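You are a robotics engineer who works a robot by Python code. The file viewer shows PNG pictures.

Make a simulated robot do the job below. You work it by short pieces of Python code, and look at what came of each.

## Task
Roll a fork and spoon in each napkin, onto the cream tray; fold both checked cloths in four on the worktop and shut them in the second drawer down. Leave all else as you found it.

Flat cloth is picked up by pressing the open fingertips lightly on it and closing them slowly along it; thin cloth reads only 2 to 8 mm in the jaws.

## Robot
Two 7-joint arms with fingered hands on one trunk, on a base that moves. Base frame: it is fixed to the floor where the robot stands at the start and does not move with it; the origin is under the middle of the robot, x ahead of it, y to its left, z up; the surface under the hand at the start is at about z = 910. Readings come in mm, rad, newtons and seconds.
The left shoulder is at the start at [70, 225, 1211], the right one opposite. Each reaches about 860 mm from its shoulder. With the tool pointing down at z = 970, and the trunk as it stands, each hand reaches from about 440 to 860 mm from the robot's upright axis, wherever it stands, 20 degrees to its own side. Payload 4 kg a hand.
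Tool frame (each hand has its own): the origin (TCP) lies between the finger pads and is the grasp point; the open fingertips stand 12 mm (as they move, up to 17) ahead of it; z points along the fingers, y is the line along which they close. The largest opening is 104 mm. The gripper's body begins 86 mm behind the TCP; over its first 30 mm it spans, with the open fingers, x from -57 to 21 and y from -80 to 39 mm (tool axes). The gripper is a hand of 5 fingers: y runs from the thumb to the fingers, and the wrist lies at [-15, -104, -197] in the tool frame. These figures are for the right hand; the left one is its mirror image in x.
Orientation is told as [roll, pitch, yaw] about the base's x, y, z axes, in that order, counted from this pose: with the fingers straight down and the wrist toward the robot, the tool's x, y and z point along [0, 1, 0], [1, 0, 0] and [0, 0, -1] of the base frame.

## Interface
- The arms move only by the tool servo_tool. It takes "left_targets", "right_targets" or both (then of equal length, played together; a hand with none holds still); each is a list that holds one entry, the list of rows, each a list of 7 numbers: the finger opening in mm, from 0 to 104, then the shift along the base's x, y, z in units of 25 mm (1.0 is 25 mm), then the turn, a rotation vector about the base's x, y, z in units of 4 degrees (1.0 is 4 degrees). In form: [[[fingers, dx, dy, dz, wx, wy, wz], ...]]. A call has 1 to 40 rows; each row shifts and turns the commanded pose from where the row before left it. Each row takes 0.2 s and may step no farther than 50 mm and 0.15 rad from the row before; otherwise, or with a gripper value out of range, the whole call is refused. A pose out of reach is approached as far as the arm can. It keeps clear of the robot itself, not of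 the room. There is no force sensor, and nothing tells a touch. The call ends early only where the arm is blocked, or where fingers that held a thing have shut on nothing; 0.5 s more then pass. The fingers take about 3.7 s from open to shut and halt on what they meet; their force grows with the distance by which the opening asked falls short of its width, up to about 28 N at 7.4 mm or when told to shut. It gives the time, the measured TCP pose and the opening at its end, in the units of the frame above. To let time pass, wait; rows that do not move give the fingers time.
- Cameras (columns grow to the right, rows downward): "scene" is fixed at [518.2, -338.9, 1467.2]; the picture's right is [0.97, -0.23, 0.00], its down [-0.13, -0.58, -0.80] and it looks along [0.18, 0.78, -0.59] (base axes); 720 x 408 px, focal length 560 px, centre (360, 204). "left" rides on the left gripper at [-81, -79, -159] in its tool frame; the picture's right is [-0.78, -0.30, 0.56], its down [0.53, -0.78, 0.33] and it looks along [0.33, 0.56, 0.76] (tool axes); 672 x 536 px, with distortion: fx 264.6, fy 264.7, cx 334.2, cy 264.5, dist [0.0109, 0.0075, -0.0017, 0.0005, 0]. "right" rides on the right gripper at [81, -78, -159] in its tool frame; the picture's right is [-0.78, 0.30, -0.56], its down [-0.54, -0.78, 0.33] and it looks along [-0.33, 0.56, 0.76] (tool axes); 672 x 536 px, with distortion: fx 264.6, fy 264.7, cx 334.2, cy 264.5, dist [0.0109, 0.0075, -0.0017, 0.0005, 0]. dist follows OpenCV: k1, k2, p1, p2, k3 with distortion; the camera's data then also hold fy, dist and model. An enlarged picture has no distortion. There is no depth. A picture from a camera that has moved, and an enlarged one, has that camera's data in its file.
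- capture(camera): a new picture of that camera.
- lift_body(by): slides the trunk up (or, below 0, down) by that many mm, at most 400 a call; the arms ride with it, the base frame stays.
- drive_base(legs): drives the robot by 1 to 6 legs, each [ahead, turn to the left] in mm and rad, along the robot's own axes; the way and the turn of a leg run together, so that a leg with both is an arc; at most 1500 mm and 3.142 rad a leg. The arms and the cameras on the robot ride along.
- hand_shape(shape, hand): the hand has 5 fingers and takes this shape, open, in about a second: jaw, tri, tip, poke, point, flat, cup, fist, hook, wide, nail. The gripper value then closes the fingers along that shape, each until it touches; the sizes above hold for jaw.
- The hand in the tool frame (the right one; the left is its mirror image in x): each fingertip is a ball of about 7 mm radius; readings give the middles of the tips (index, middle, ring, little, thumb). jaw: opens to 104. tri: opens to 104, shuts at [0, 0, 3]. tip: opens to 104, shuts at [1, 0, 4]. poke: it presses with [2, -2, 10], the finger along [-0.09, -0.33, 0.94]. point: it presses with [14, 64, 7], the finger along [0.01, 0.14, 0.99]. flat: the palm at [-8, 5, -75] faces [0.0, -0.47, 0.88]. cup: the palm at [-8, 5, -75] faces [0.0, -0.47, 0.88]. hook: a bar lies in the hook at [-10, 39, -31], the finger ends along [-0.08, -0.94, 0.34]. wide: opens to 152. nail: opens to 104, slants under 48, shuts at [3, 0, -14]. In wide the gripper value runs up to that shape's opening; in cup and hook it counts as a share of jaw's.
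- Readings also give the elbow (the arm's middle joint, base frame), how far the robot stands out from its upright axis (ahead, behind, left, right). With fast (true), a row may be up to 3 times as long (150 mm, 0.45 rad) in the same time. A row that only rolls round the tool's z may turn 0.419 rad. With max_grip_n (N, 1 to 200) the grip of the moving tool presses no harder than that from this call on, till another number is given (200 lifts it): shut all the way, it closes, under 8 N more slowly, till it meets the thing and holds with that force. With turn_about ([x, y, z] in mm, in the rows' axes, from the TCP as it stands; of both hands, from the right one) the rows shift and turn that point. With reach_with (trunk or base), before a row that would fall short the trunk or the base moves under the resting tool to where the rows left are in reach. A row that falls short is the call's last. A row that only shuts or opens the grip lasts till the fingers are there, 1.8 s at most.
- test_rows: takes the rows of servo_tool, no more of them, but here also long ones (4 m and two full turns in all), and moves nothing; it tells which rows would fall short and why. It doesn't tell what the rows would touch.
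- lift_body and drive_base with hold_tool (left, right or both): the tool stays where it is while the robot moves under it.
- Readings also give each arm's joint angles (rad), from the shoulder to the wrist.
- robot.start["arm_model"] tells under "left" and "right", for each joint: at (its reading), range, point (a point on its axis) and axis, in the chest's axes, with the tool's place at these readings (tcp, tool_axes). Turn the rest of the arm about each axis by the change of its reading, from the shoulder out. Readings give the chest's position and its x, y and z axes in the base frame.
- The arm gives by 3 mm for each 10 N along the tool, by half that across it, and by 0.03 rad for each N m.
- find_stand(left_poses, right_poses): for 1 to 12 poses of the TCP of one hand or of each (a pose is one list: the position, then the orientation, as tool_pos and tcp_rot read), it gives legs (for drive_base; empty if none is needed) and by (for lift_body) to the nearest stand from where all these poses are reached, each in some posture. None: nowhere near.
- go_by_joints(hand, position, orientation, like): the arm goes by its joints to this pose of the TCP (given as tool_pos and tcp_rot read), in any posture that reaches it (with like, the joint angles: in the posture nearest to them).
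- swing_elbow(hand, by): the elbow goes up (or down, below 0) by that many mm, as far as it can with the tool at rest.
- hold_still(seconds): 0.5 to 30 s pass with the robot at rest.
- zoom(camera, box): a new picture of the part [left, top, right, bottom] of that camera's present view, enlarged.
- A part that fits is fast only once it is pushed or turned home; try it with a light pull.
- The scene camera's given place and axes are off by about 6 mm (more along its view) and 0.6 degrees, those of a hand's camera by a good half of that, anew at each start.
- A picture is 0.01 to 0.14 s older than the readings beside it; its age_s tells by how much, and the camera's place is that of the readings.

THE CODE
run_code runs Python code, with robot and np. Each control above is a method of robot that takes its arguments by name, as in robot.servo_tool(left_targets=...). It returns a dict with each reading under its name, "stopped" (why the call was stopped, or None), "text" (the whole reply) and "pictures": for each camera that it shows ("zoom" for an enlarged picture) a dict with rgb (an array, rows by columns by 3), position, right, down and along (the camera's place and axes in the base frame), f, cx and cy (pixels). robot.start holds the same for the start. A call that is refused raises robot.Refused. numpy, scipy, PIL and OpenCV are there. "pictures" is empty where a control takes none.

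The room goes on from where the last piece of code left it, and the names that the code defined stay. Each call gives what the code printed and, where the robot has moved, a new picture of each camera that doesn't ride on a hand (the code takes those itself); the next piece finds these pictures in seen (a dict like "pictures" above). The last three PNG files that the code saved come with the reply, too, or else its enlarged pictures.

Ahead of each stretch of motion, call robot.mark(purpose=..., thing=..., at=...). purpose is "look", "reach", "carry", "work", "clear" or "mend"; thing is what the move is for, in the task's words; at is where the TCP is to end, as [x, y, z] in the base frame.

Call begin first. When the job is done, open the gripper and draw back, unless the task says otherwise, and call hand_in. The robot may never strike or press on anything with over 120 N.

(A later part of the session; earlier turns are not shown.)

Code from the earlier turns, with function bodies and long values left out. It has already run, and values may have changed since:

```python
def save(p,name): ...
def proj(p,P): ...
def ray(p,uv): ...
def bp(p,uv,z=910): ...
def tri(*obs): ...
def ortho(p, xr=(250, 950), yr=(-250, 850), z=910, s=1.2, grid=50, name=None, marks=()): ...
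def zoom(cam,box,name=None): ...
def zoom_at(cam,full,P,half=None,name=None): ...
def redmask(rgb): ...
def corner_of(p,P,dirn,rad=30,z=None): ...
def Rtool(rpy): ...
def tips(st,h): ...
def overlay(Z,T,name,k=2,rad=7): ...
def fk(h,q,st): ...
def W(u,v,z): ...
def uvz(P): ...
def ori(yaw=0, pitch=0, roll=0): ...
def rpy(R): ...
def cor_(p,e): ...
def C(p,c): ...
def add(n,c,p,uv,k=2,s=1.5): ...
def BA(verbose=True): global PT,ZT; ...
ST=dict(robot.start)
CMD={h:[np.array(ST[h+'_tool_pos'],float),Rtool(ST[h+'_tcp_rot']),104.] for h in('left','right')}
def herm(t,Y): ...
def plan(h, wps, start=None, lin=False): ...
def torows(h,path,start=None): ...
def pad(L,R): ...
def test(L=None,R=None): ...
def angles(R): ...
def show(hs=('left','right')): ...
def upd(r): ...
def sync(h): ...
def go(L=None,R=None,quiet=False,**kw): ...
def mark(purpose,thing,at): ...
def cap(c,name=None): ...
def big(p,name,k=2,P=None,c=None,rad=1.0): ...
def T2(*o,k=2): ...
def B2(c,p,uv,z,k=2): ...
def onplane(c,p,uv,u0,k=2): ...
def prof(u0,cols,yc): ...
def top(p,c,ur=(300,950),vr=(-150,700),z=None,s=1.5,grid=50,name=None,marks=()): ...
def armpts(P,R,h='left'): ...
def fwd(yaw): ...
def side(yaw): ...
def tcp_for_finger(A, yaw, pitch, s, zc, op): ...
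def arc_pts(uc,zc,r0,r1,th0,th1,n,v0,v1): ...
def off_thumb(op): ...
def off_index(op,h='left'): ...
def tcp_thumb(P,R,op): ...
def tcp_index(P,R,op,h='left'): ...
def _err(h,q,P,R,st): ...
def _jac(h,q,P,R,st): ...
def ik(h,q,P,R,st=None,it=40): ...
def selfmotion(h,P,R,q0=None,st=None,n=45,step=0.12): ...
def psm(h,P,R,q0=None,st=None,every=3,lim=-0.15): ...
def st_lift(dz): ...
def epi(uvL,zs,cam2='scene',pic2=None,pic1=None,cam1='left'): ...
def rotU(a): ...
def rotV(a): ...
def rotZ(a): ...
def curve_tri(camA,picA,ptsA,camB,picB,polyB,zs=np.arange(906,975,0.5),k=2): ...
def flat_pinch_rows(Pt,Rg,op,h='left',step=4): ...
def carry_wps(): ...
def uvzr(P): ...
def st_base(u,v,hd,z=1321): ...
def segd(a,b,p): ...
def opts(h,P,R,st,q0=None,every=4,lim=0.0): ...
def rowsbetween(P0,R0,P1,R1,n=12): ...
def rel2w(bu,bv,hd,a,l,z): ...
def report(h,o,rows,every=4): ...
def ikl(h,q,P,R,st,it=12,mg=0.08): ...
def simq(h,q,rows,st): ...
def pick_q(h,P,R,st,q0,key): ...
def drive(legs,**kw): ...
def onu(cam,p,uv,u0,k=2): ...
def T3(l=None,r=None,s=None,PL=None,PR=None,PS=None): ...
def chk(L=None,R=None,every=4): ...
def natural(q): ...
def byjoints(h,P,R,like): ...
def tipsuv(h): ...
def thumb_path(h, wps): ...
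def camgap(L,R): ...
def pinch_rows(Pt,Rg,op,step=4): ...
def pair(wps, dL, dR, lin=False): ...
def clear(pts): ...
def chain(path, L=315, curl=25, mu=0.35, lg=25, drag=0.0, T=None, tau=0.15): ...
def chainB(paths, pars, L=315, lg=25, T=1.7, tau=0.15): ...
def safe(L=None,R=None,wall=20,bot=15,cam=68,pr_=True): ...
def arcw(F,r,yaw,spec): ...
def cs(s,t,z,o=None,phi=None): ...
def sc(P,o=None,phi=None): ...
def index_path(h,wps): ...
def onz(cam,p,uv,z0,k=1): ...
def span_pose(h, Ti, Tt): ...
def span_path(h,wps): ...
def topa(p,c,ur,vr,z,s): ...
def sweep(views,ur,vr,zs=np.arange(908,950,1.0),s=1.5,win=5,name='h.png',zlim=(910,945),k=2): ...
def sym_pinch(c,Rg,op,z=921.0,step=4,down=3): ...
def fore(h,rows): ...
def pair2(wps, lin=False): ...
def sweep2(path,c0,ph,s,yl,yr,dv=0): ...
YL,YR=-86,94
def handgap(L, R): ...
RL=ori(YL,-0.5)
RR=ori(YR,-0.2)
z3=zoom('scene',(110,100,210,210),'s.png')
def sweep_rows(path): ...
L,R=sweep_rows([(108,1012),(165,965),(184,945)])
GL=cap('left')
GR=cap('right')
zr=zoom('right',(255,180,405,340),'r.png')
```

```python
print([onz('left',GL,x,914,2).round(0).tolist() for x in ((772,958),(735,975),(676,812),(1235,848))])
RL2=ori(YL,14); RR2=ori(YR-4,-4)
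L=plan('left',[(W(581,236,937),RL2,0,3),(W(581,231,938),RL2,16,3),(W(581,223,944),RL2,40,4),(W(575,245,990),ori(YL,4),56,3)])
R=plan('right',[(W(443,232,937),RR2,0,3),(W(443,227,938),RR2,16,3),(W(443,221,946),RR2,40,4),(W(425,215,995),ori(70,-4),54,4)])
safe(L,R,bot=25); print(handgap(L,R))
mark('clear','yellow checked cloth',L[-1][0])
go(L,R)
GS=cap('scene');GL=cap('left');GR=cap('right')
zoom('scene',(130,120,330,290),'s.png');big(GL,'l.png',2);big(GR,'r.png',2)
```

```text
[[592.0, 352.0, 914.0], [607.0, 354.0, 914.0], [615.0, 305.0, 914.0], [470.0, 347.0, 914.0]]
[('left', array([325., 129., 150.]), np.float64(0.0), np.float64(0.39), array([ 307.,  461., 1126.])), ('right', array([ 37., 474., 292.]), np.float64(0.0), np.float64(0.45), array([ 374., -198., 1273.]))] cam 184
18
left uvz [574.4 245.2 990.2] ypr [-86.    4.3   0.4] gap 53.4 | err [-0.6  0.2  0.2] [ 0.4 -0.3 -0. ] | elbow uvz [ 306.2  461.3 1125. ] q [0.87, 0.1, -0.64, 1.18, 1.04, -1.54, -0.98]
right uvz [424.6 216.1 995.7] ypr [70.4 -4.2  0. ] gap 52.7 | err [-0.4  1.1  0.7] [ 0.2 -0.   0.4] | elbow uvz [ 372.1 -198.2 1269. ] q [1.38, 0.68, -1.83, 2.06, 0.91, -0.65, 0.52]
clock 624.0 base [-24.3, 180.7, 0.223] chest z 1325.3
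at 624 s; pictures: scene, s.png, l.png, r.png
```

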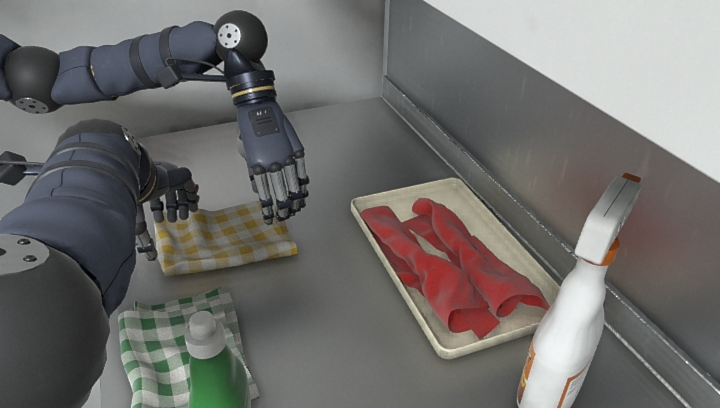

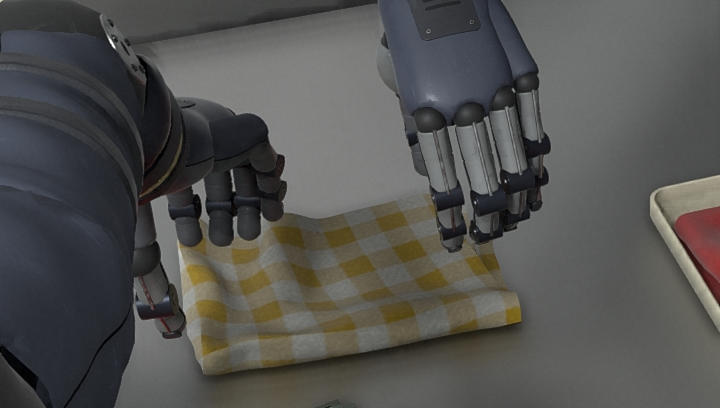

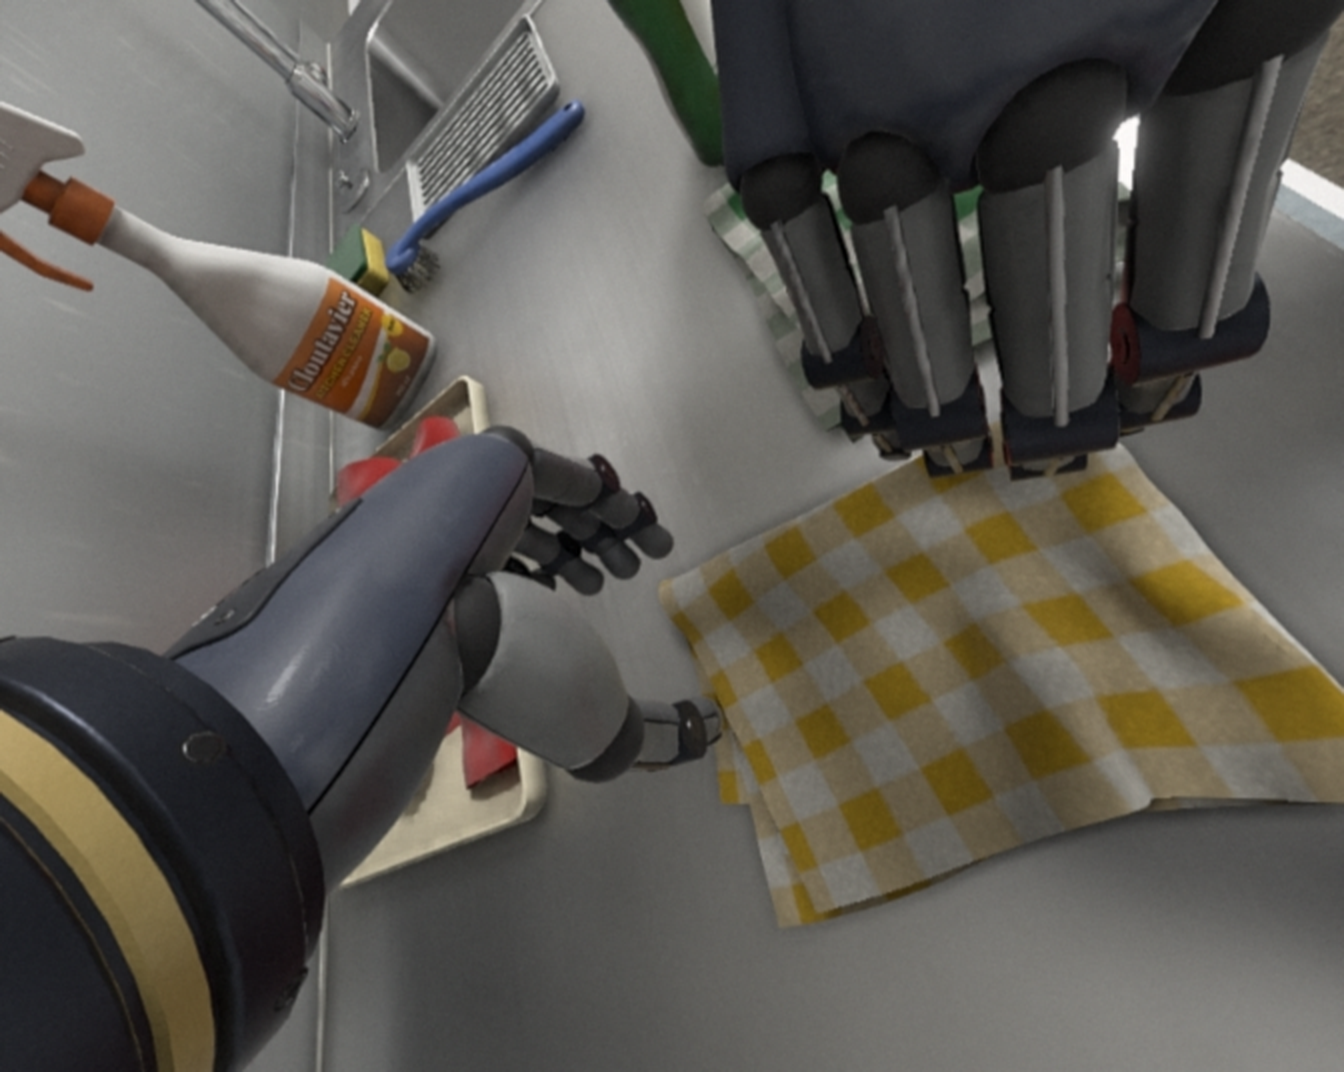

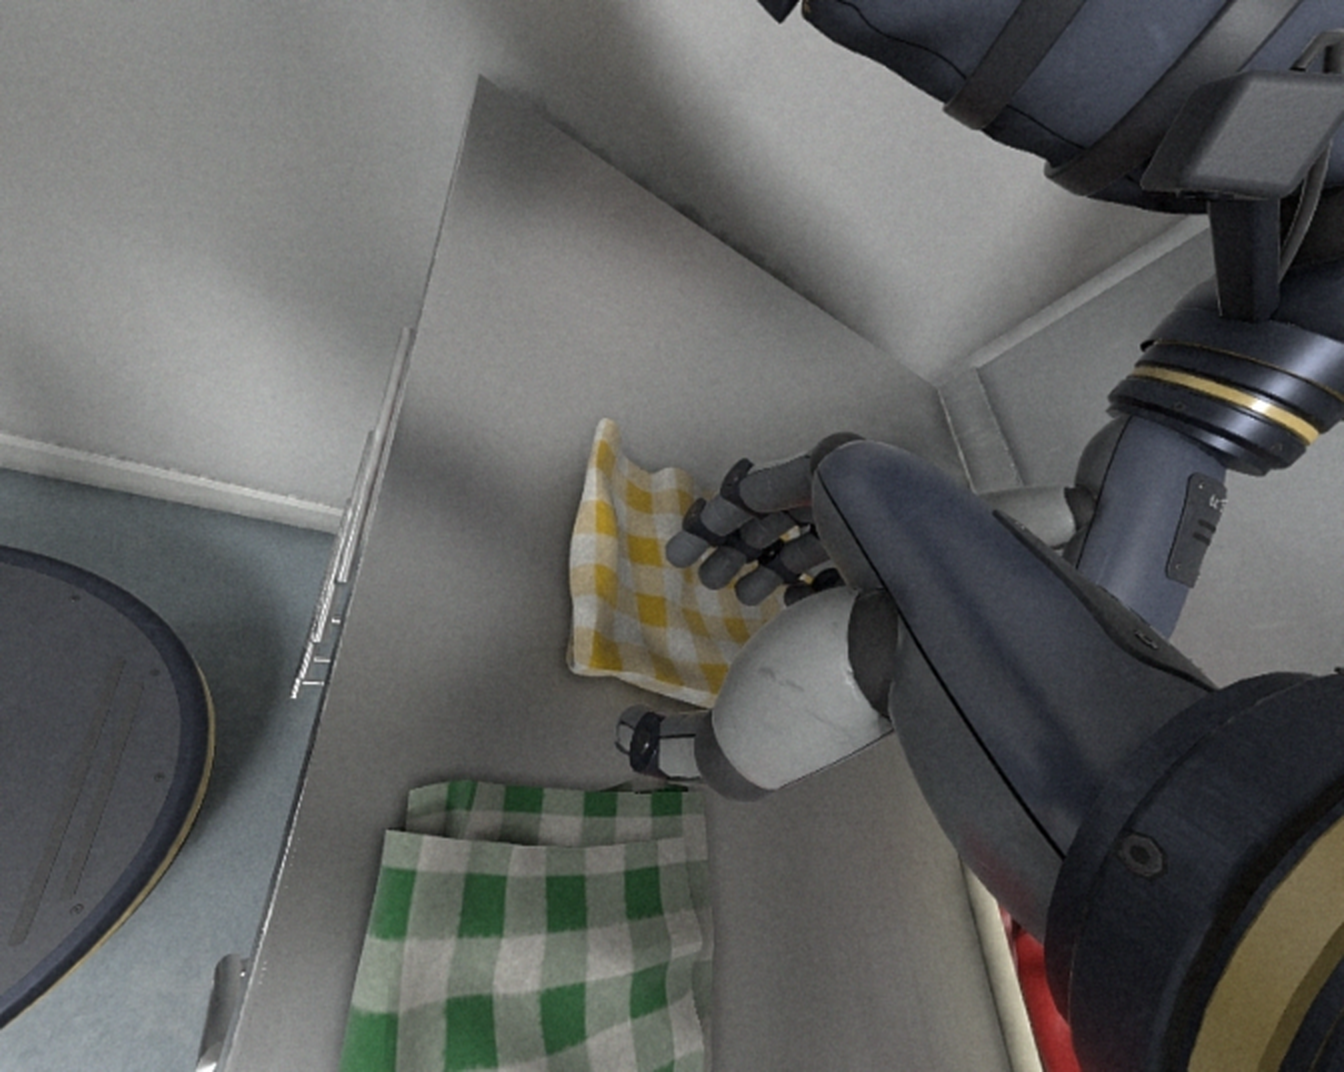

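```python
zl=zoom('left',(315,275,475,475),'l.png'); z3=zoom('scene',(250,200,320,270),'s.png')
top(GL,'left',(390,650),(170,400),z=914,s=4,grid=25,name='a.png')
```

```text
at 624 s; pictures: l.png, s.png, a.png
```

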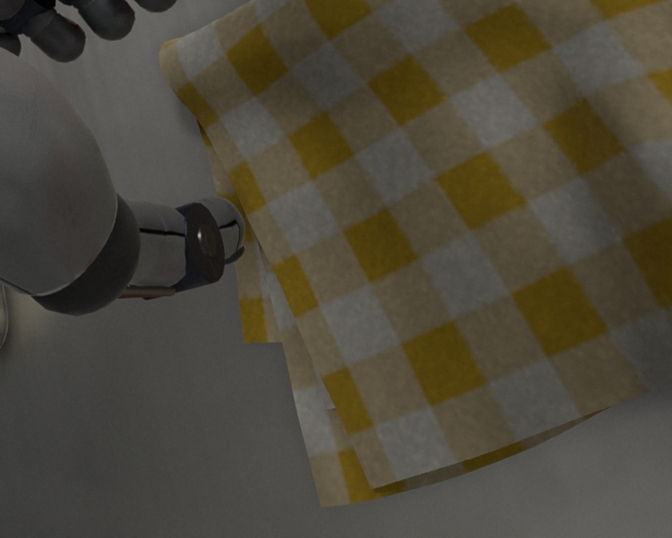

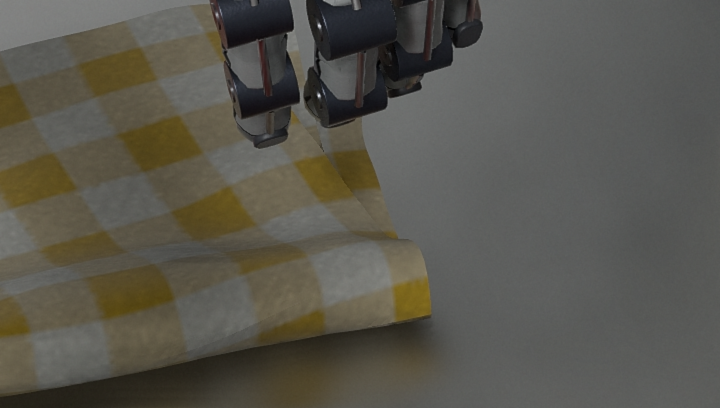

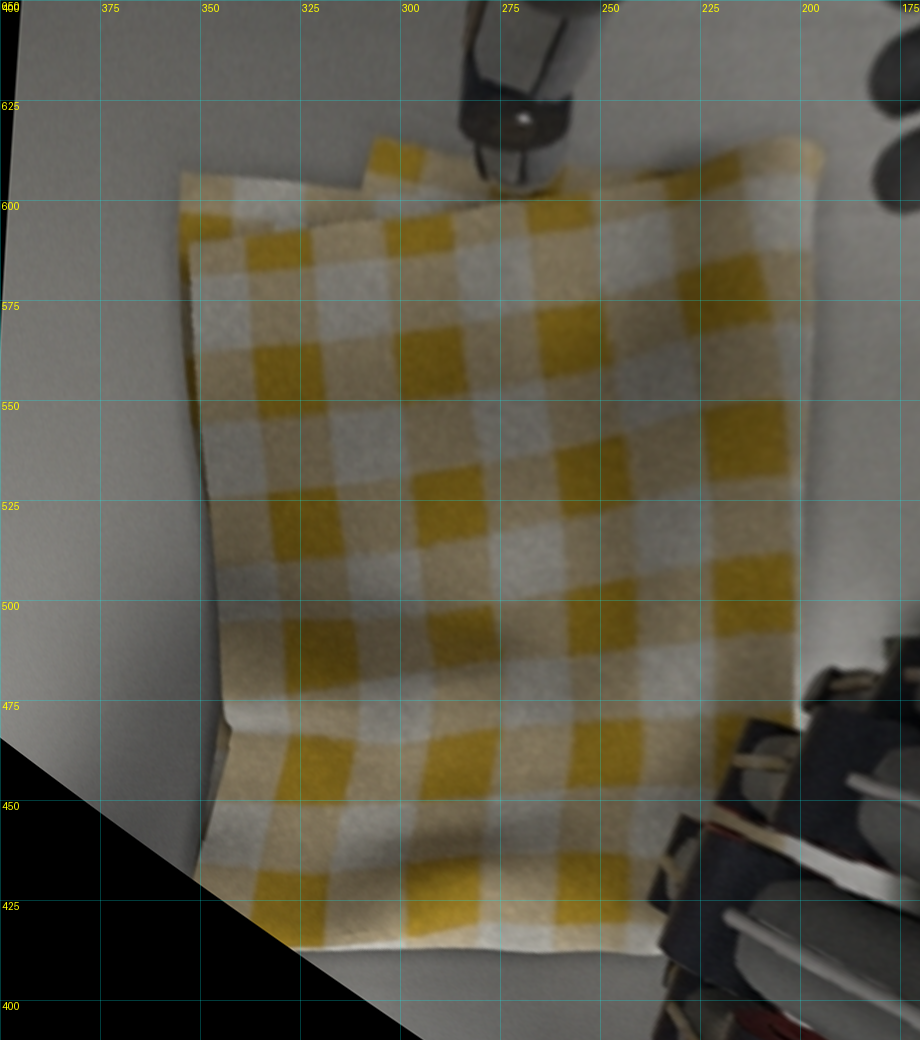

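```python
L=span_path('left',[((611,294,936),(600,346,936),5),((610.5,297,916.3),(600,346,916.6),3),((610.5,297.5,916.3),(600,346,916.6),1),((612,320,916.3),(601,346.5,916.6),6)])
print([round(x[2]) for x in L],angles(L[5][1]),angles(L[-1][1]))
R=plan('right',[(W(415,175,1005),ori(42,0),56,6),(W(425,100,1000),ori(4,0),60,8)])
safe(L,R); print(handgap(L,R)); chk(L,R,4)
```

```text
[54, 50, 45, 41, 38, 36, 35, 35, 34, 32, 28, 23, 18, 14, 13] [-71.2  -1.3   0. ] [-55.4  -1.6  -0. ]
[('left', array([393.,  88., 133.]), np.float64(0.0), np.float64(0.48), array([ 257.,  502., 1085.])), ('right', array([ 70., 507., 254.]), np.float64(0.0), np.float64(0.17), array([ 336., -232., 1222.]))] cam 233
64
left
  tcp [605. 312. 950.] elb [ 290.  490. 1113.] wr [ 590.  418. 1146.] q [ 0.8  0.2 -0.5  1.1  1.1 -1.4 -1. ] m 0.59 j2 e 0.000 gaps [450. 100. 145.]
  tcp [608. 322. 920.] elb [ 283.  489. 1106.] wr [ 587.  429. 1115.] q [ 0.8  0.2 -0.5  1.   1.1 -1.3 -1.1] m 0.59 j2 e 0.000 gaps [455. 101. 138.]
  tcp [609. 329. 920.] elb [ 272.  496. 1097.] wr [ 576.  433. 1115.] q [ 0.7  0.2 -0.5  1.1  1.  -1.3 -0.9] m 0.61 j2 e 0.000 gaps [457.  94. 999.]
  tcp [609. 335. 920.] elb [ 257.  502. 1085.] wr [ 559.  434. 1114.] q [ 0.7  0.2 -0.5  1.2  0.9 -1.2 -0.8] m 0.64 j2 e 0.000 gaps [454.  88. 999.]
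right
  tcp [ 418.  192. 1002.] elb [ 362. -210. 1253.] wr [ 366.   96. 1198.] q [ 1.3  0.7 -1.7  2.2  0.7 -0.9  0.9] m 0.33 j4 e 0.000 gaps [ 79. 510. 285.]
  tcp [ 415.  155. 1004.] elb [ 350. -220. 1236.] wr [ 334.   88. 1202.] q [ 1.2  0.7 -1.7  2.3  0.5 -1.3  1.3] m 0.21 j4 e 0.000 gaps [ 88. 518. 268.]
  tcp [ 423.  109. 1001.] elb [ 338. -230. 1224.] wr [ 322.   79. 1198.] q [ 1.2  0.8 -1.6  2.3  0.5 -1.5  1.6] m 0.17 j4 e 0.000 gaps [ 93. 527. 256.]
  tcp [ 425.  100. 1000.] elb [ 336. -232. 1222.] wr [ 322.   78. 1197.] q [ 1.1  0.8 -1.6  2.3  0.5 -1.5  1.6] m 0.17 j4 e 0.000 gaps [ 93. 528. 254.]
at 624 s; pictures: none, as the robot has not moved
```

```python
R=plan('right',[(W(425,175,1005),ori(42,0),56,6),(W(445,105,1000),ori(4,0),60,8)])
safe(L,R)
mark('work','yellow checked cloth',L[-1][0])
go(L,R)
GS=cap('scene');GL=cap('left');GR=cap('right')
z3=zoom('scene',(140,180,330,290),'s.png')
top(GL,'left',(390,650),(170,400),z=914,s=4,grid=25,name='a.png')
top(GR,'right',(380,650),(170,400),z=914,s=4,grid=25,name='b.png')
```

```text
[('left', array([393.,  88., 133.]), np.float64(0.0), np.float64(0.48), array([ 257.,  502., 1085.])), ('right', array([ 70., 507., 259.]), np.float64(0.0), np.float64(0.23), array([ 342., -227., 1227.]))] cam 232
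left uvz [609.  334.6 921.5] ypr [-55.5  -1.7   0.1] gap 11.3 | err [-0.2 -0.   1.5] [ 0.  -0.1 -0.1] | elbow uvz [ 256.9  501.8 1085. ] q [0.68, 0.23, -0.49, 1.19, 0.93, -1.22, -0.76]
right uvz [ 444.7  106.1 1000.4] ypr [ 4.  -0.3  0. ] gap 58.9 | err [-0.3  1.1  0.4] [ 0.1 -0.3  0. ] | elbow uvz [ 342.4 -225.7 1227. ] q [1.17, 0.77, -1.64, 2.28, 0.48, -1.51, 1.61]
clock 627.5 base [-24.3, 180.7, 0.223] chest z 1325.2
at 628 s; pictures: scene, s.png, a.png, b.png
```

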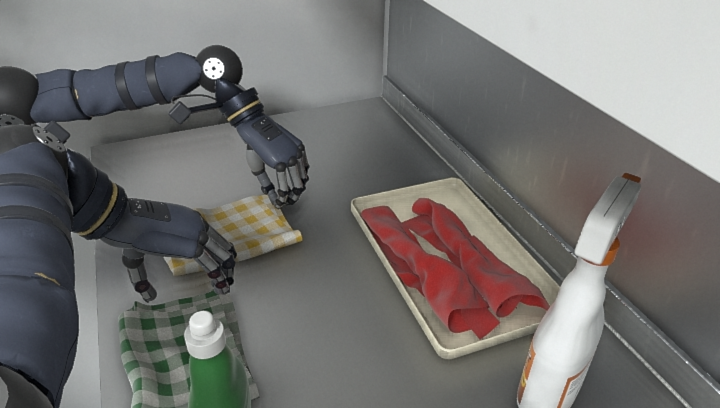

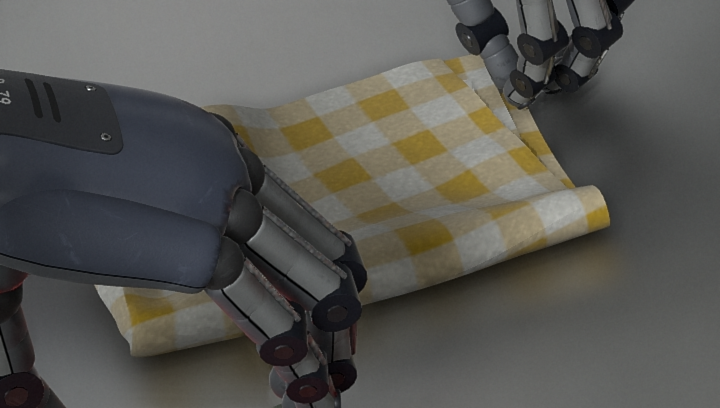

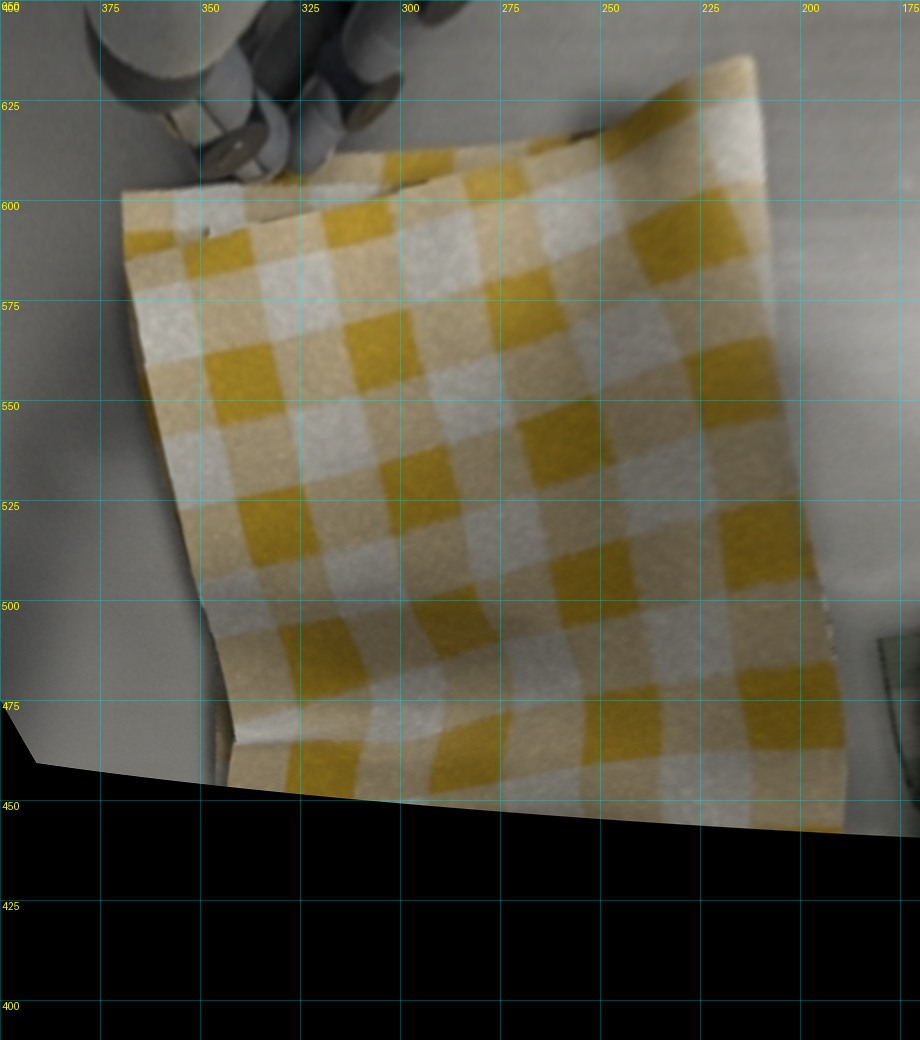

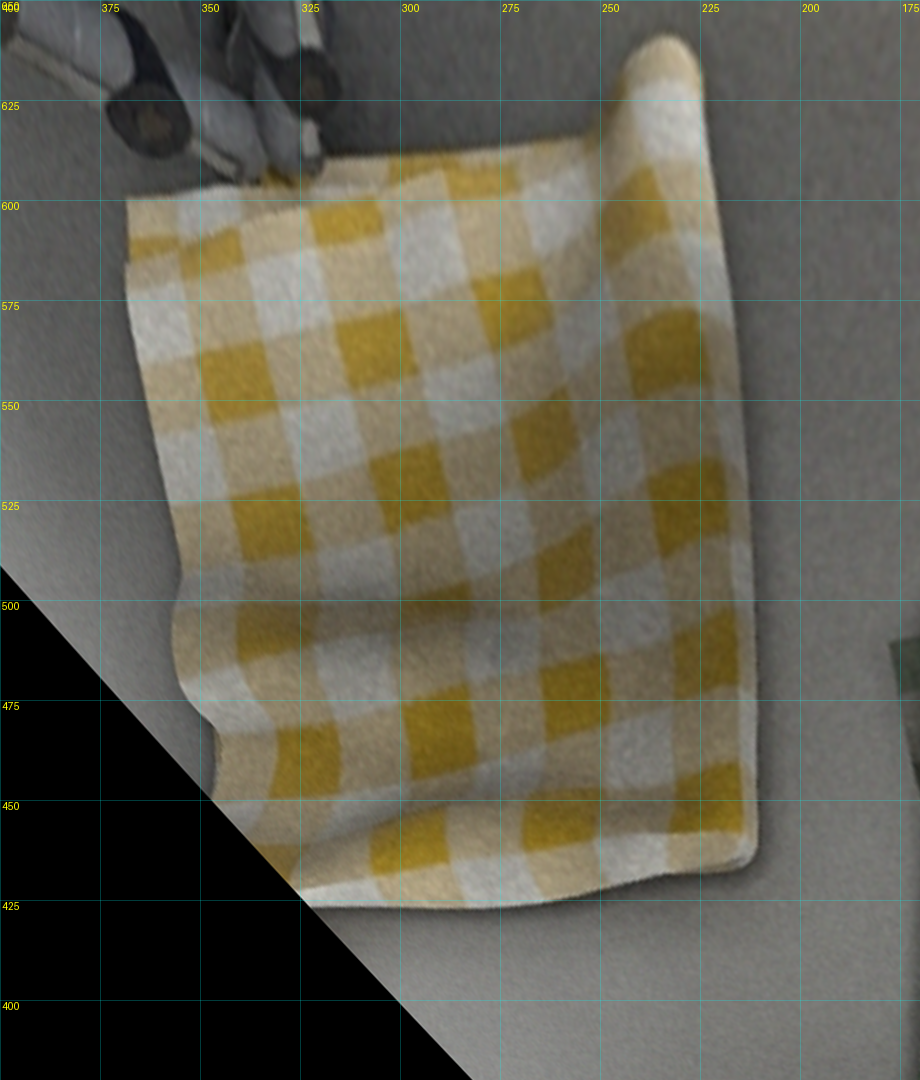

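```python
L=plan('left',[(W(604,332,950),ori(-60,0),22,2),(W(523,287,958),ori(-84,0),82,11),(W(523,287,923.4),ori(-84,-0.5),86,3),(None,None,None,1),(W(518,293,923.4),ori(-77,-0.5),86,2),(W(470,350,923.4),ori(-36,-0.5),86,7),(W(432,405,923.4),ori(2,-0.5),86,7),(W(432,405,962),ori(2,0),80,3)])
chk(L,None,3); print(handgap(L,[CMD['right']]),camgap(L,[CMD['right']]*len(L)))
```

```text
left
  tcp [599. 329. 952.] elb [ 268.  506. 1097.] wr [ 564.  429. 1149.] q [ 0.7  0.2 -0.5  1.2  1.  -1.3 -0.8] m 0.65 j2 e 0.000 gaps [456.  84. 999.]
  tcp [574. 316. 955.] elb [ 263.  508. 1093.] wr [ 554.  419. 1153.] q [ 0.7  0.3 -0.5  1.3  1.  -1.4 -0.9] m 0.60 j6 e 0.000 gaps [446.  82. 999.]
  tcp [544. 299. 957.] elb [ 255.  510. 1086.] wr [ 539.  404. 1154.] q [ 0.7  0.3 -0.6  1.4  1.1 -1.5 -0.9] m 0.54 j6 e 0.000 gaps [429.  80. 999.]
  tcp [525. 288. 958.] elb [ 250.  510. 1082.] wr [ 528.  393. 1155.] q [ 0.7  0.3 -0.6  1.4  1.1 -1.5 -1. ] m 0.50 j6 e 0.000 gaps [417.  80. 999.]
  tcp [523. 287. 932.] elb [ 243.  507. 1076.] wr [ 527.  394. 1129.] q [ 0.6  0.3 -0.6  1.4  1.1 -1.5 -1. ] m 0.55 j6 e 0.000 gaps [412.  83. 999.]
  tcp [521. 289. 923.] elb [ 235.  509. 1071.] wr [ 521.  396. 1120.] q [ 0.6  0.3 -0.6  1.4  1.1 -1.4 -1. ] m 0.58 j6 e 0.000 gaps [412.  81. 999.]
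  tcp [508. 305. 923.] elb [ 199.  525. 1054.] wr [ 480.  409. 1120.] q [ 0.5  0.3 -0.5  1.6  1.  -1.3 -0.7] m 0.66 j6 e 0.000 gaps [421.  65. 999.]
  tcp [484. 332. 923.] elb [ 149.  538. 1037.] wr [ 425.  421. 1120.] q [ 0.3  0.4 -0.5  1.8  0.8 -1.3 -0.4] m 0.71 j6 e 0.000 gaps [434.  52. 999.]
  tcp [463. 359. 923.] elb [ 105.  536. 1024.] wr [ 379.  425. 1120.] q [ 0.2  0.4 -0.4  2.   0.5 -1.3 -0.1] m 0.55 j4 e 0.000 gaps [442.  54. 999.]
  tcp [442. 389. 923.] elb [  65.  516. 1011.] wr [ 340.  420. 1120.] q [ 0.   0.3 -0.3  2.1  0.2 -1.3  0.2] m 0.43 j4 e 0.000 gaps [444.  74. 999.]
  tcp [432. 405. 923.] elb [  49.  500. 1006.] wr [ 325.  416. 1120.] q [-0.   0.3 -0.3  2.1  0.1 -1.4  0.3] m 0.38 j4 e 0.000 gaps [444.  90. 999.]
  tcp [432. 405. 962.] elb [  70.  501. 1007.] wr [ 327.  416. 1159.] q [ 0.   0.3 -0.3  2.2  0.1 -1.5  0.3] m 0.31 j4 e 0.000 gaps [451.  89. 999.]
86 146.0736912096444
at 628 s; pictures: none, as the robot has not moved
```

```python
safe(L,None)
mark('carry','yellow checked cloth',L[-1][0])
go(L,None)
GS=cap('scene');GL=cap('left');GR=cap('right')
z3=zoom('scene',(80,120,270,260),'s.png')
top(GL,'left',(320,560),(270,540),z=916,s=4,grid=25,name='a.png')
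top(GR,'right',(320,560),(-60,300),z=916,s=3,grid=25,name='b.png')
```

```text
[('left', array([411.,  50., 999.]), np.float64(0.0), np.float64(0.31), array([  70.,  501., 1007.]))] cam 146
left uvz [431.6 405.8 961.9] ypr [2.2 0.2 0.4] gap 78.4 | err [-0.4  0.8 -0.1] [0.4 0.3 0.2] | elbow uvz [  70.1  499.1 1007. ] q [0.04, 0.27, -0.26, 2.21, 0.1, -1.54, 0.31]
clock 635.2 base [-24.3, 180.7, 0.223] chest z 1325.5
at 635 s; pictures: scene, s.png, a.png, b.png
```

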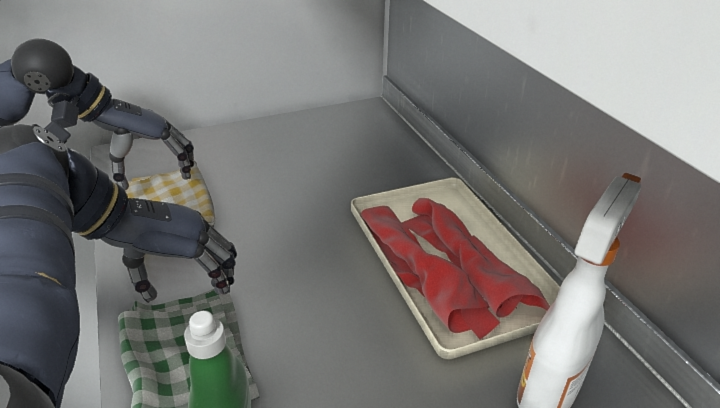

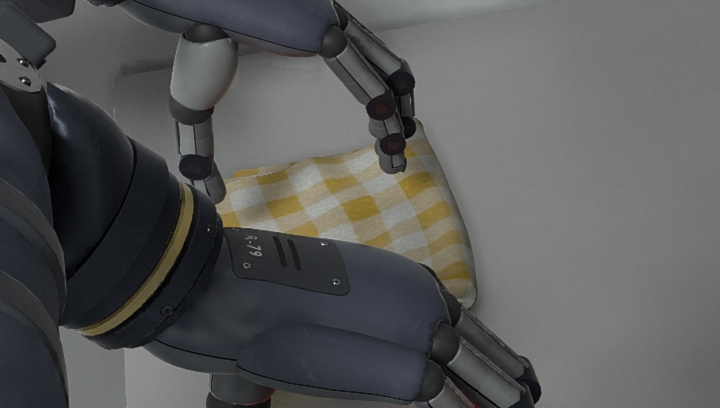

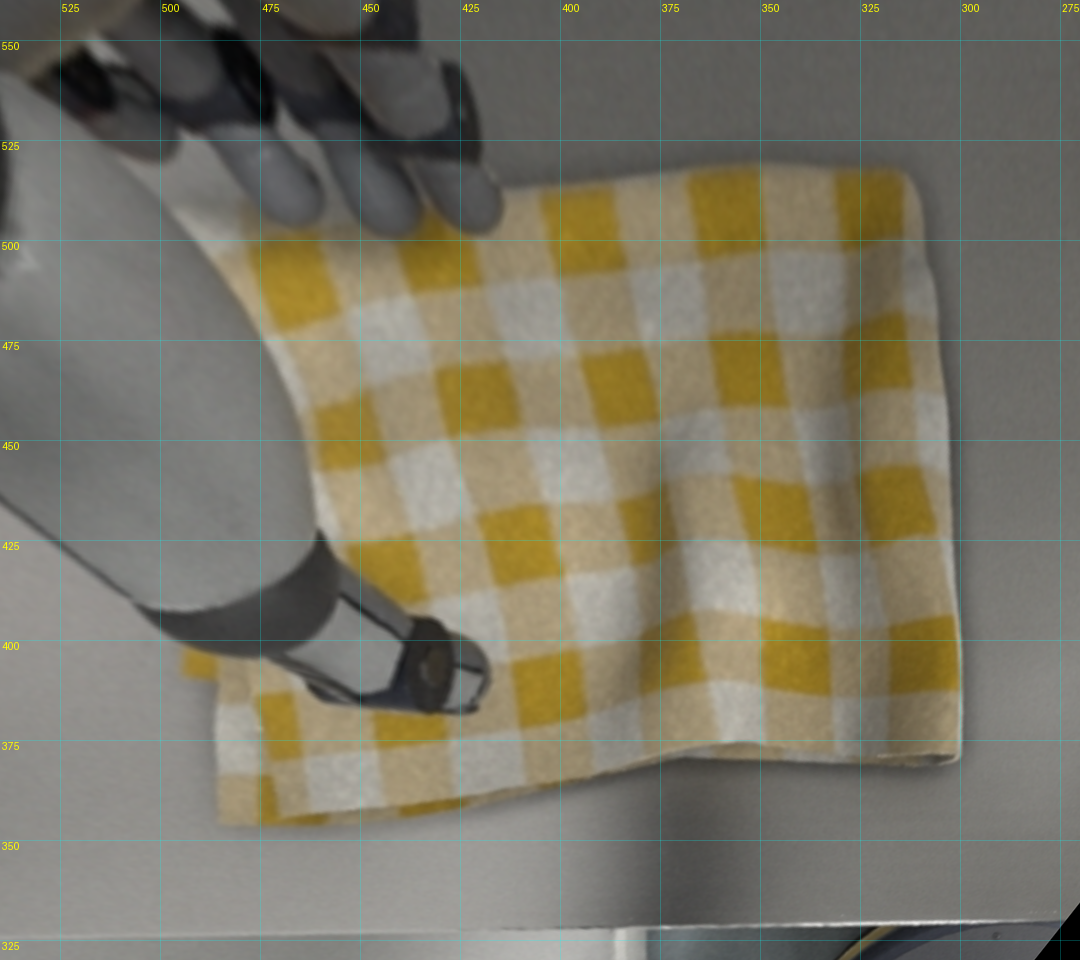

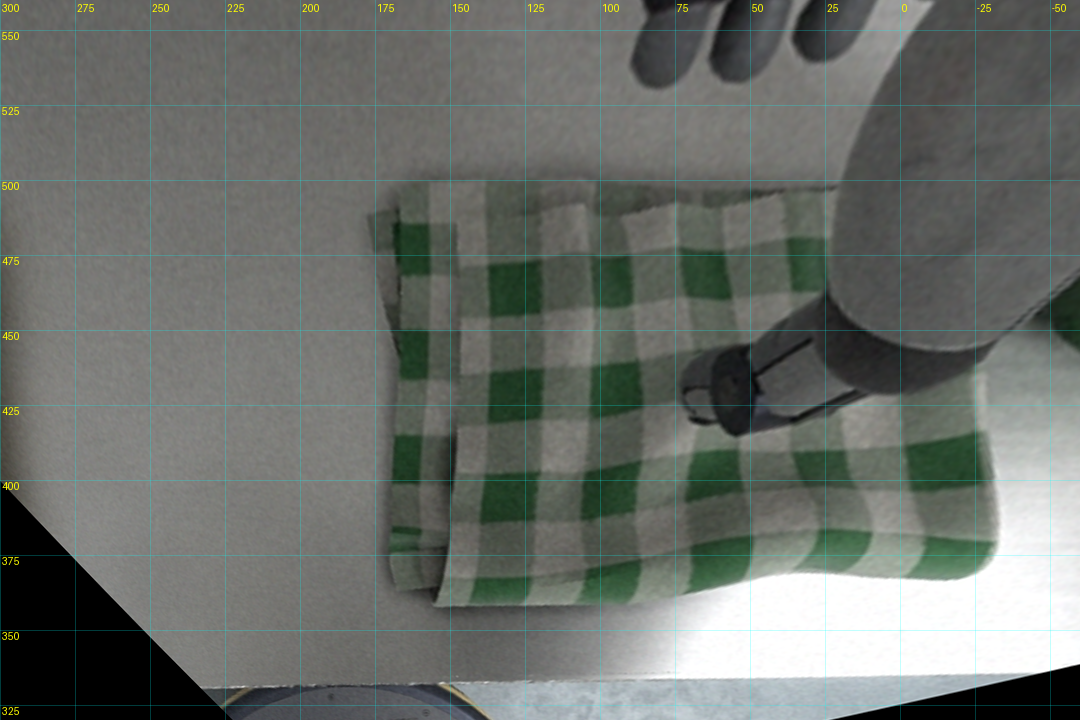

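```python
import copy
def st_at(u,v,hd,z):
    s=st_base(u,v,hd); s=copy.deepcopy({k:s[k] for k in s if k!='pictures'}); c=np.array(s['chest position'],float); c[2]=z; s['chest position']=c; return s
S1=st_at(-240,159,5.5,1215)
def simshow(h,q,rows,st,every=3):
    o=simq(h,q,rows,st); report(h,o,rows,every); return o[-1][0]
# left: ride along, then to the handle, pull, up to the yellow packet, into the drawer
P0=W(192,382,852); st0=(P0,CMD['left'][1],78)
A=plan('left',[(W(285,402,705),ori(0,-35),46,8),(W(331,402,662),ori(0,-35),46,3),(W(61,402,662),ori(0,-35),0,9),(W(40,410,720),ori(0,-30),50,3),(W(200,405,960),ori(0,-8),60,8),(W(432,400,985),ori(2,0),60,6),(W(432,400,922),None,60,3),(W(432,400,1000),None,0,3),(W(225,470,990),ori(0,0),0,6),(W(225,478,612),None,0,9)],start=st0)
q=simshow('left',ST['left_joint angles'],A,S1)
```

```text
  tcp [212. 388. 817.] elb [-215.  478.  897.] wr [ 71. 400. 990.] q [-0.1  0.3 -0.2  2.1  0.  -1.1  0.3] m 0.39 j4 e 0.000 gaps [533. 112. 999.]
  tcp [255. 398. 746.] elb [-240.  452.  894.] wr [ 67. 412. 866.] q [-0.2  0.2 -0.2  1.8 -0.2 -0.4  0.4] m 0.62 j2 e 0.000 gaps [551. 138. 999.]
  tcp [303. 402. 687.] elb [-191.  422.  886.] wr [104. 417. 788.] q [-0.   0.1 -0.1  1.4 -0.3 -0.1  0.4] m 0.51 j2 e 0.000 gaps [548. 168. 999.]
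  tcp [323. 402. 662.] elb [-161.  412.  887.] wr [124. 417. 764.] q [ 0.   0.1 -0.1  1.2 -0.3  0.   0.4] m 0.47 j2 e 0.000 gaps [544. 178. 999.]
  tcp [229. 401. 662.] elb [-253.  410.  891.] wr [ 30. 416. 764.] q [-0.2  0.1 -0.1  1.5 -0.3  0.   0.3] m 0.49 j2 e 0.000 gaps [597. 180. 999.]
  tcp [108. 400. 662.] elb [-354.  397.  927.] wr [-91. 415. 764.] q [-0.6  0.1 -0.   1.7 -0.3  0.2  0.3] m 0.47 j2 e 0.000 gaps [678. 191. 999.]
  tcp [ 51. 404. 672.] elb [-398.  395.  957.] wr [-146.  419.  777.] q [-0.7  0.1  0.   1.7 -0.3  0.2  0.3] m 0.42 j1 e 0.000 gaps [718. 187. 999.]
  tcp [ 44. 411. 747.] elb [-428.  439.  989.] wr [-140.  426.  873.] q [-0.9  0.2 -0.   2.1 -0.2 -0.1  0.4] m 0.30 j1 e 0.000 gaps [702. 151. 999.]
  tcp [ 93. 410. 856.] elb [-342.  306.  932.] wr [-64. 438. 979.] q [-0.6 -0.2  0.3  2.4  0.5 -0.9 -0.6] m 0.12 j4 e 0.137 gaps [651. 168. 999.]
  tcp [173. 406. 947.] elb [-103.  691. 1114.] wr [  62.  428. 1124.] q [ 0.8  1.1 -1.1  2.4  0.5 -1.3  1.2] m 0.12 j4 e 0.106 gaps [ 571. -101.  999.]
  tcp [284. 403. 973.] elb [ -28.  655. 1107.] wr [ 165.  417. 1162.] q [ 1.   0.9 -1.1  2.1  0.7 -1.3  1. ] m 0.44 j4 e 0.000 gaps [512. -65. 999.]
  tcp [419. 400. 984.] elb [  59.  581. 1119.] wr [ 312.  412. 1181.] q [ 1.2  0.6 -1.1  1.4  0.8 -1.3  0.7] m 0.72 j6 e 0.000 gaps [456.   9. 999.]
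  tcp [432. 400. 938.] elb [  62.  569. 1103.] wr [ 327.  411. 1136.] q [ 1.1  0.5 -1.1  1.3  0.8 -1.2  0.7] m 0.82 j6 e 0.000 gaps [441.  21. 999.]
  tcp [432. 400. 980.] elb [  67.  572. 1120.] wr [ 327.  411. 1177.] q [ 1.2  0.5 -1.1  1.4  0.8 -1.3  0.7] m 0.75 j6 e 0.000 gaps [451.  18. 999.]
  tcp [378. 417. 999.] elb [  33.  613. 1123.] wr [ 274.  430. 1196.] q [ 1.2  0.7 -1.1  1.6  0.8 -1.3  0.7] m 0.66 j6 e 0.000 gaps [488. -23. 999.]
  tcp [240. 464. 993.] elb [ -84.  692. 1139.] wr [ 136.  478. 1190.] q [ 1.   1.1 -1.   2.1  0.9 -1.3  0.9] m 0.37 j4 e 0.000 gaps [ 584. -102.  999.]
  tcp [225. 473. 939.] elb [-108.  698. 1132.] wr [ 121.  488. 1136.] q [ 0.9  1.2 -1.   2.2  0.8 -1.2  0.9] m 0.35 j4 e 0.000 gaps [ 590. -108.  999.]
  tcp [225. 476. 767.] elb [-110.  673. 1067.] wr [121. 491. 964.] q [ 0.6  1.  -1.2  1.9  0.4 -0.8  1. ] m 0.65 j4 e 0.000 gaps [581. -83. 999.]
  tcp [225. 478. 625.] elb [-101.  621.  998.] wr [121. 493. 822.] q [ 0.5  0.8 -1.2  1.4  0.2 -0.6  1.1] m 1.10 j4 e 0.000 gaps [595. -31. 999.]
  tcp [225. 478. 612.] elb [-99. 615. 992.] wr [121. 493. 809.] q [ 0.4  0.8 -1.2  1.4  0.2 -0.5  1.1] m 1.15 j4 e 0.000 gaps [597. -25. 999.]
at 635 s; pictures: none, as the robot has not moved
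```

```python
mark('reach','second drawer',W(331,402,662))
drive([[-260,0]])
r=robot.lift_body(by=-110); upd(r); g={h:CMD[h][2] for h in CMD}
for h in ('left','right'): sync(h)
show()
GS=cap('scene');GL=cap('left');GR=cap('right')
big(GL,'l.png',2);big(GR,'r.png',2)
```

```text
stopped None base uv [-255.2  161.4] heading 5.40507149287811
left uvz [175.2 380.  960.8] ypr [2.1 0.3 0.2] gap 79.8 | err [0. 0. 0.] [0. 0. 0.] | elbow uvz [-188.   474.3 1007. ] q [0.03, 0.27, -0.26, 2.2, 0.1, -1.54, 0.31]
right uvz [188.1  81.2 999.2] ypr [ 4.  -0.2  0. ] gap 58.9 | err [0. 0. 0.] [0. 0. 0.] | elbow uvz [  83.3 -250.4 1227. ] q [1.17, 0.77, -1.64, 2.28, 0.48, -1.51, 1.61]
clock 637.2 base [-273.4, 128.1, 0.22] chest z 1325.5
left uvz [173.4 379.5 852.9] ypr [2.1 0.1 0.2] gap 79.8 | err [0. 0. 0.] [0. 0. 0.] | elbow uvz [-187.   474.2  897. ] q [0.04, 0.27, -0.26, 2.21, 0.1, -1.54, 0.31]
right uvz [186.6  80.8 891.1] ypr [ 4.  -0.3  0. ] gap 58.9 | err [0. 0. 0.] [0. 0. 0.] | elbow uvz [  83.3 -250.4 1117. ] q [1.18, 0.77, -1.64, 2.28, 0.48, -1.51, 1.61]
clock 639.2 base [-273.4, 128.1, 0.22] chest z 1215.5
at 639 s; pictures: scene, l.png, r.png
```

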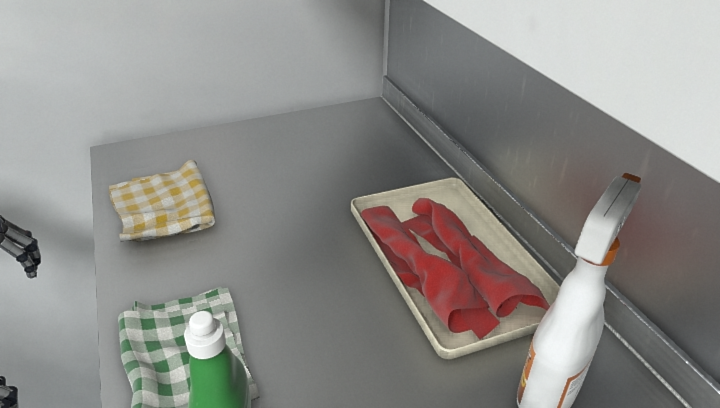

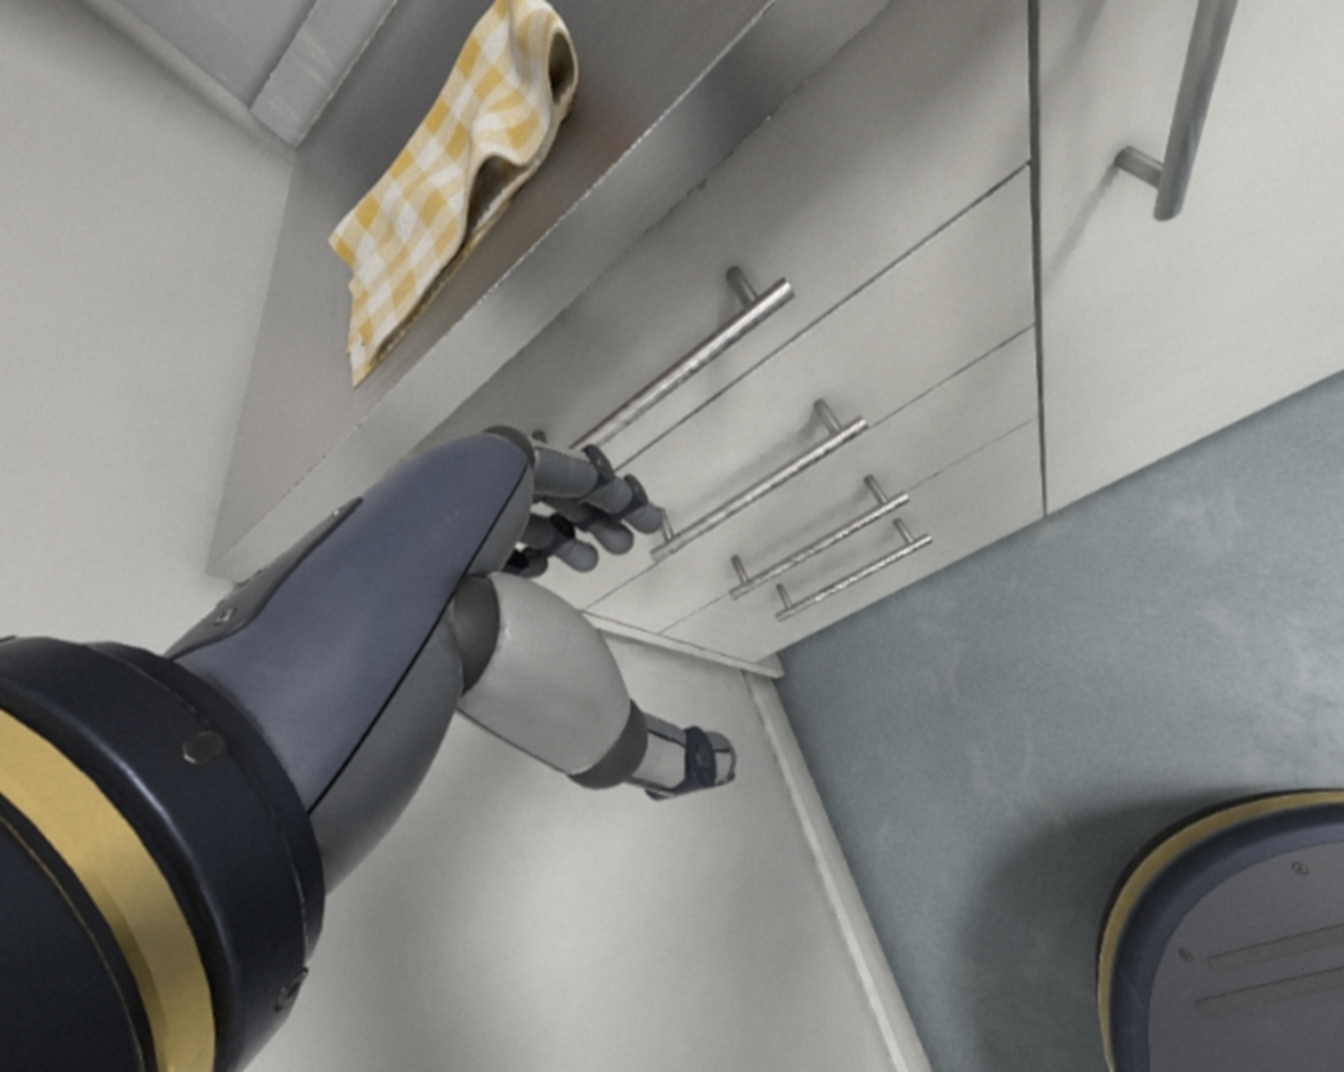

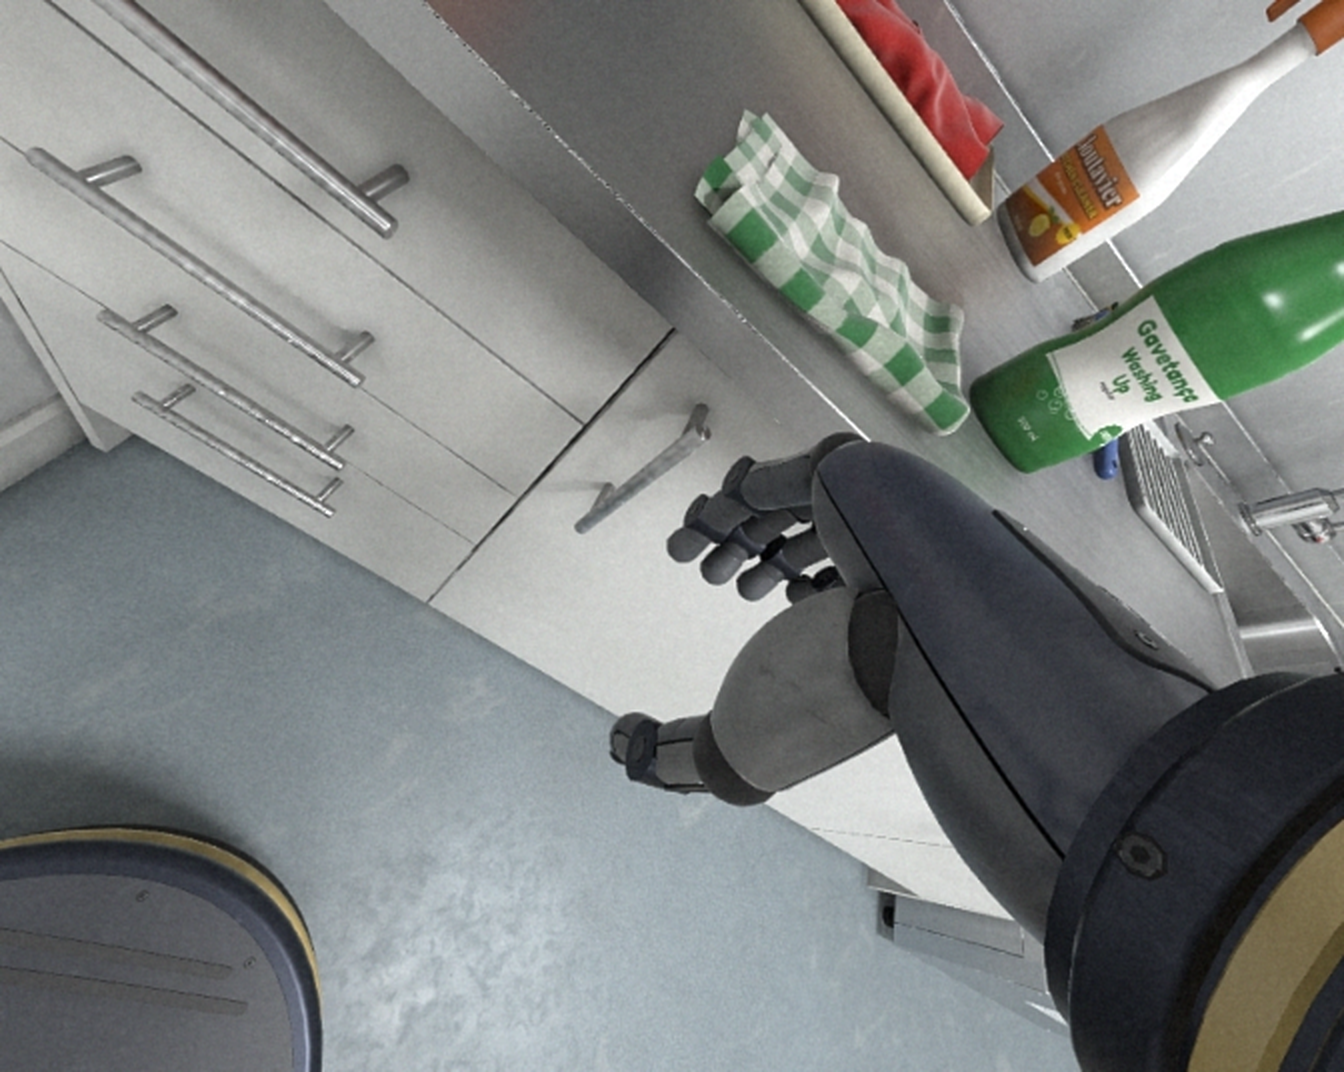

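```python
print('h2 right end',T3(l=(866,423),r=(360,382)),'left end',T3(l=(654,557),r=(31,154)))
print('h1 right end',T3(l=(789,287),r=(391,231)))
print('post2 right base',T3(l=(821,403),r=(369,337)),'post2 left base',T3(l=(665,514),r=(133,163)))
print('gap 1/2',T3(l=(1031,161),r=(584,424)),'gap 2/3',T3(l=(1036,324),r=(517,496)),'gap 3/4',T3(l=(1040,419),r=(475,544)))
zl=zoom('left',(150,0,330,200),'l.png')
```

```text
h2 right end (array([329.1, 277.5, 661.2]), array([1.3, 1.3])) left end (array([322.1, 473.2, 666.9]), array([0.3, 0.3]))
h1 right end (array([330.6, 277.9, 805.3]), array([0., 0.]))
post2 right base (array([364.5, 296.1, 663.7]), array([0.7, 0.7])) post2 left base (array([357.5, 452.1, 666.2]), array([2.9, 2.9]))
gap 1/2 (array([370. , 136.4, 735.8]), array([0.6, 0.6])) gap 2/3 (array([366.8, 138.2, 596.3]), array([1.4, 1.4])) gap 3/4 (array([368.1, 137.4, 446.7]), array([2.8, 2.8]))
at 639 s; pictures: l.png
```

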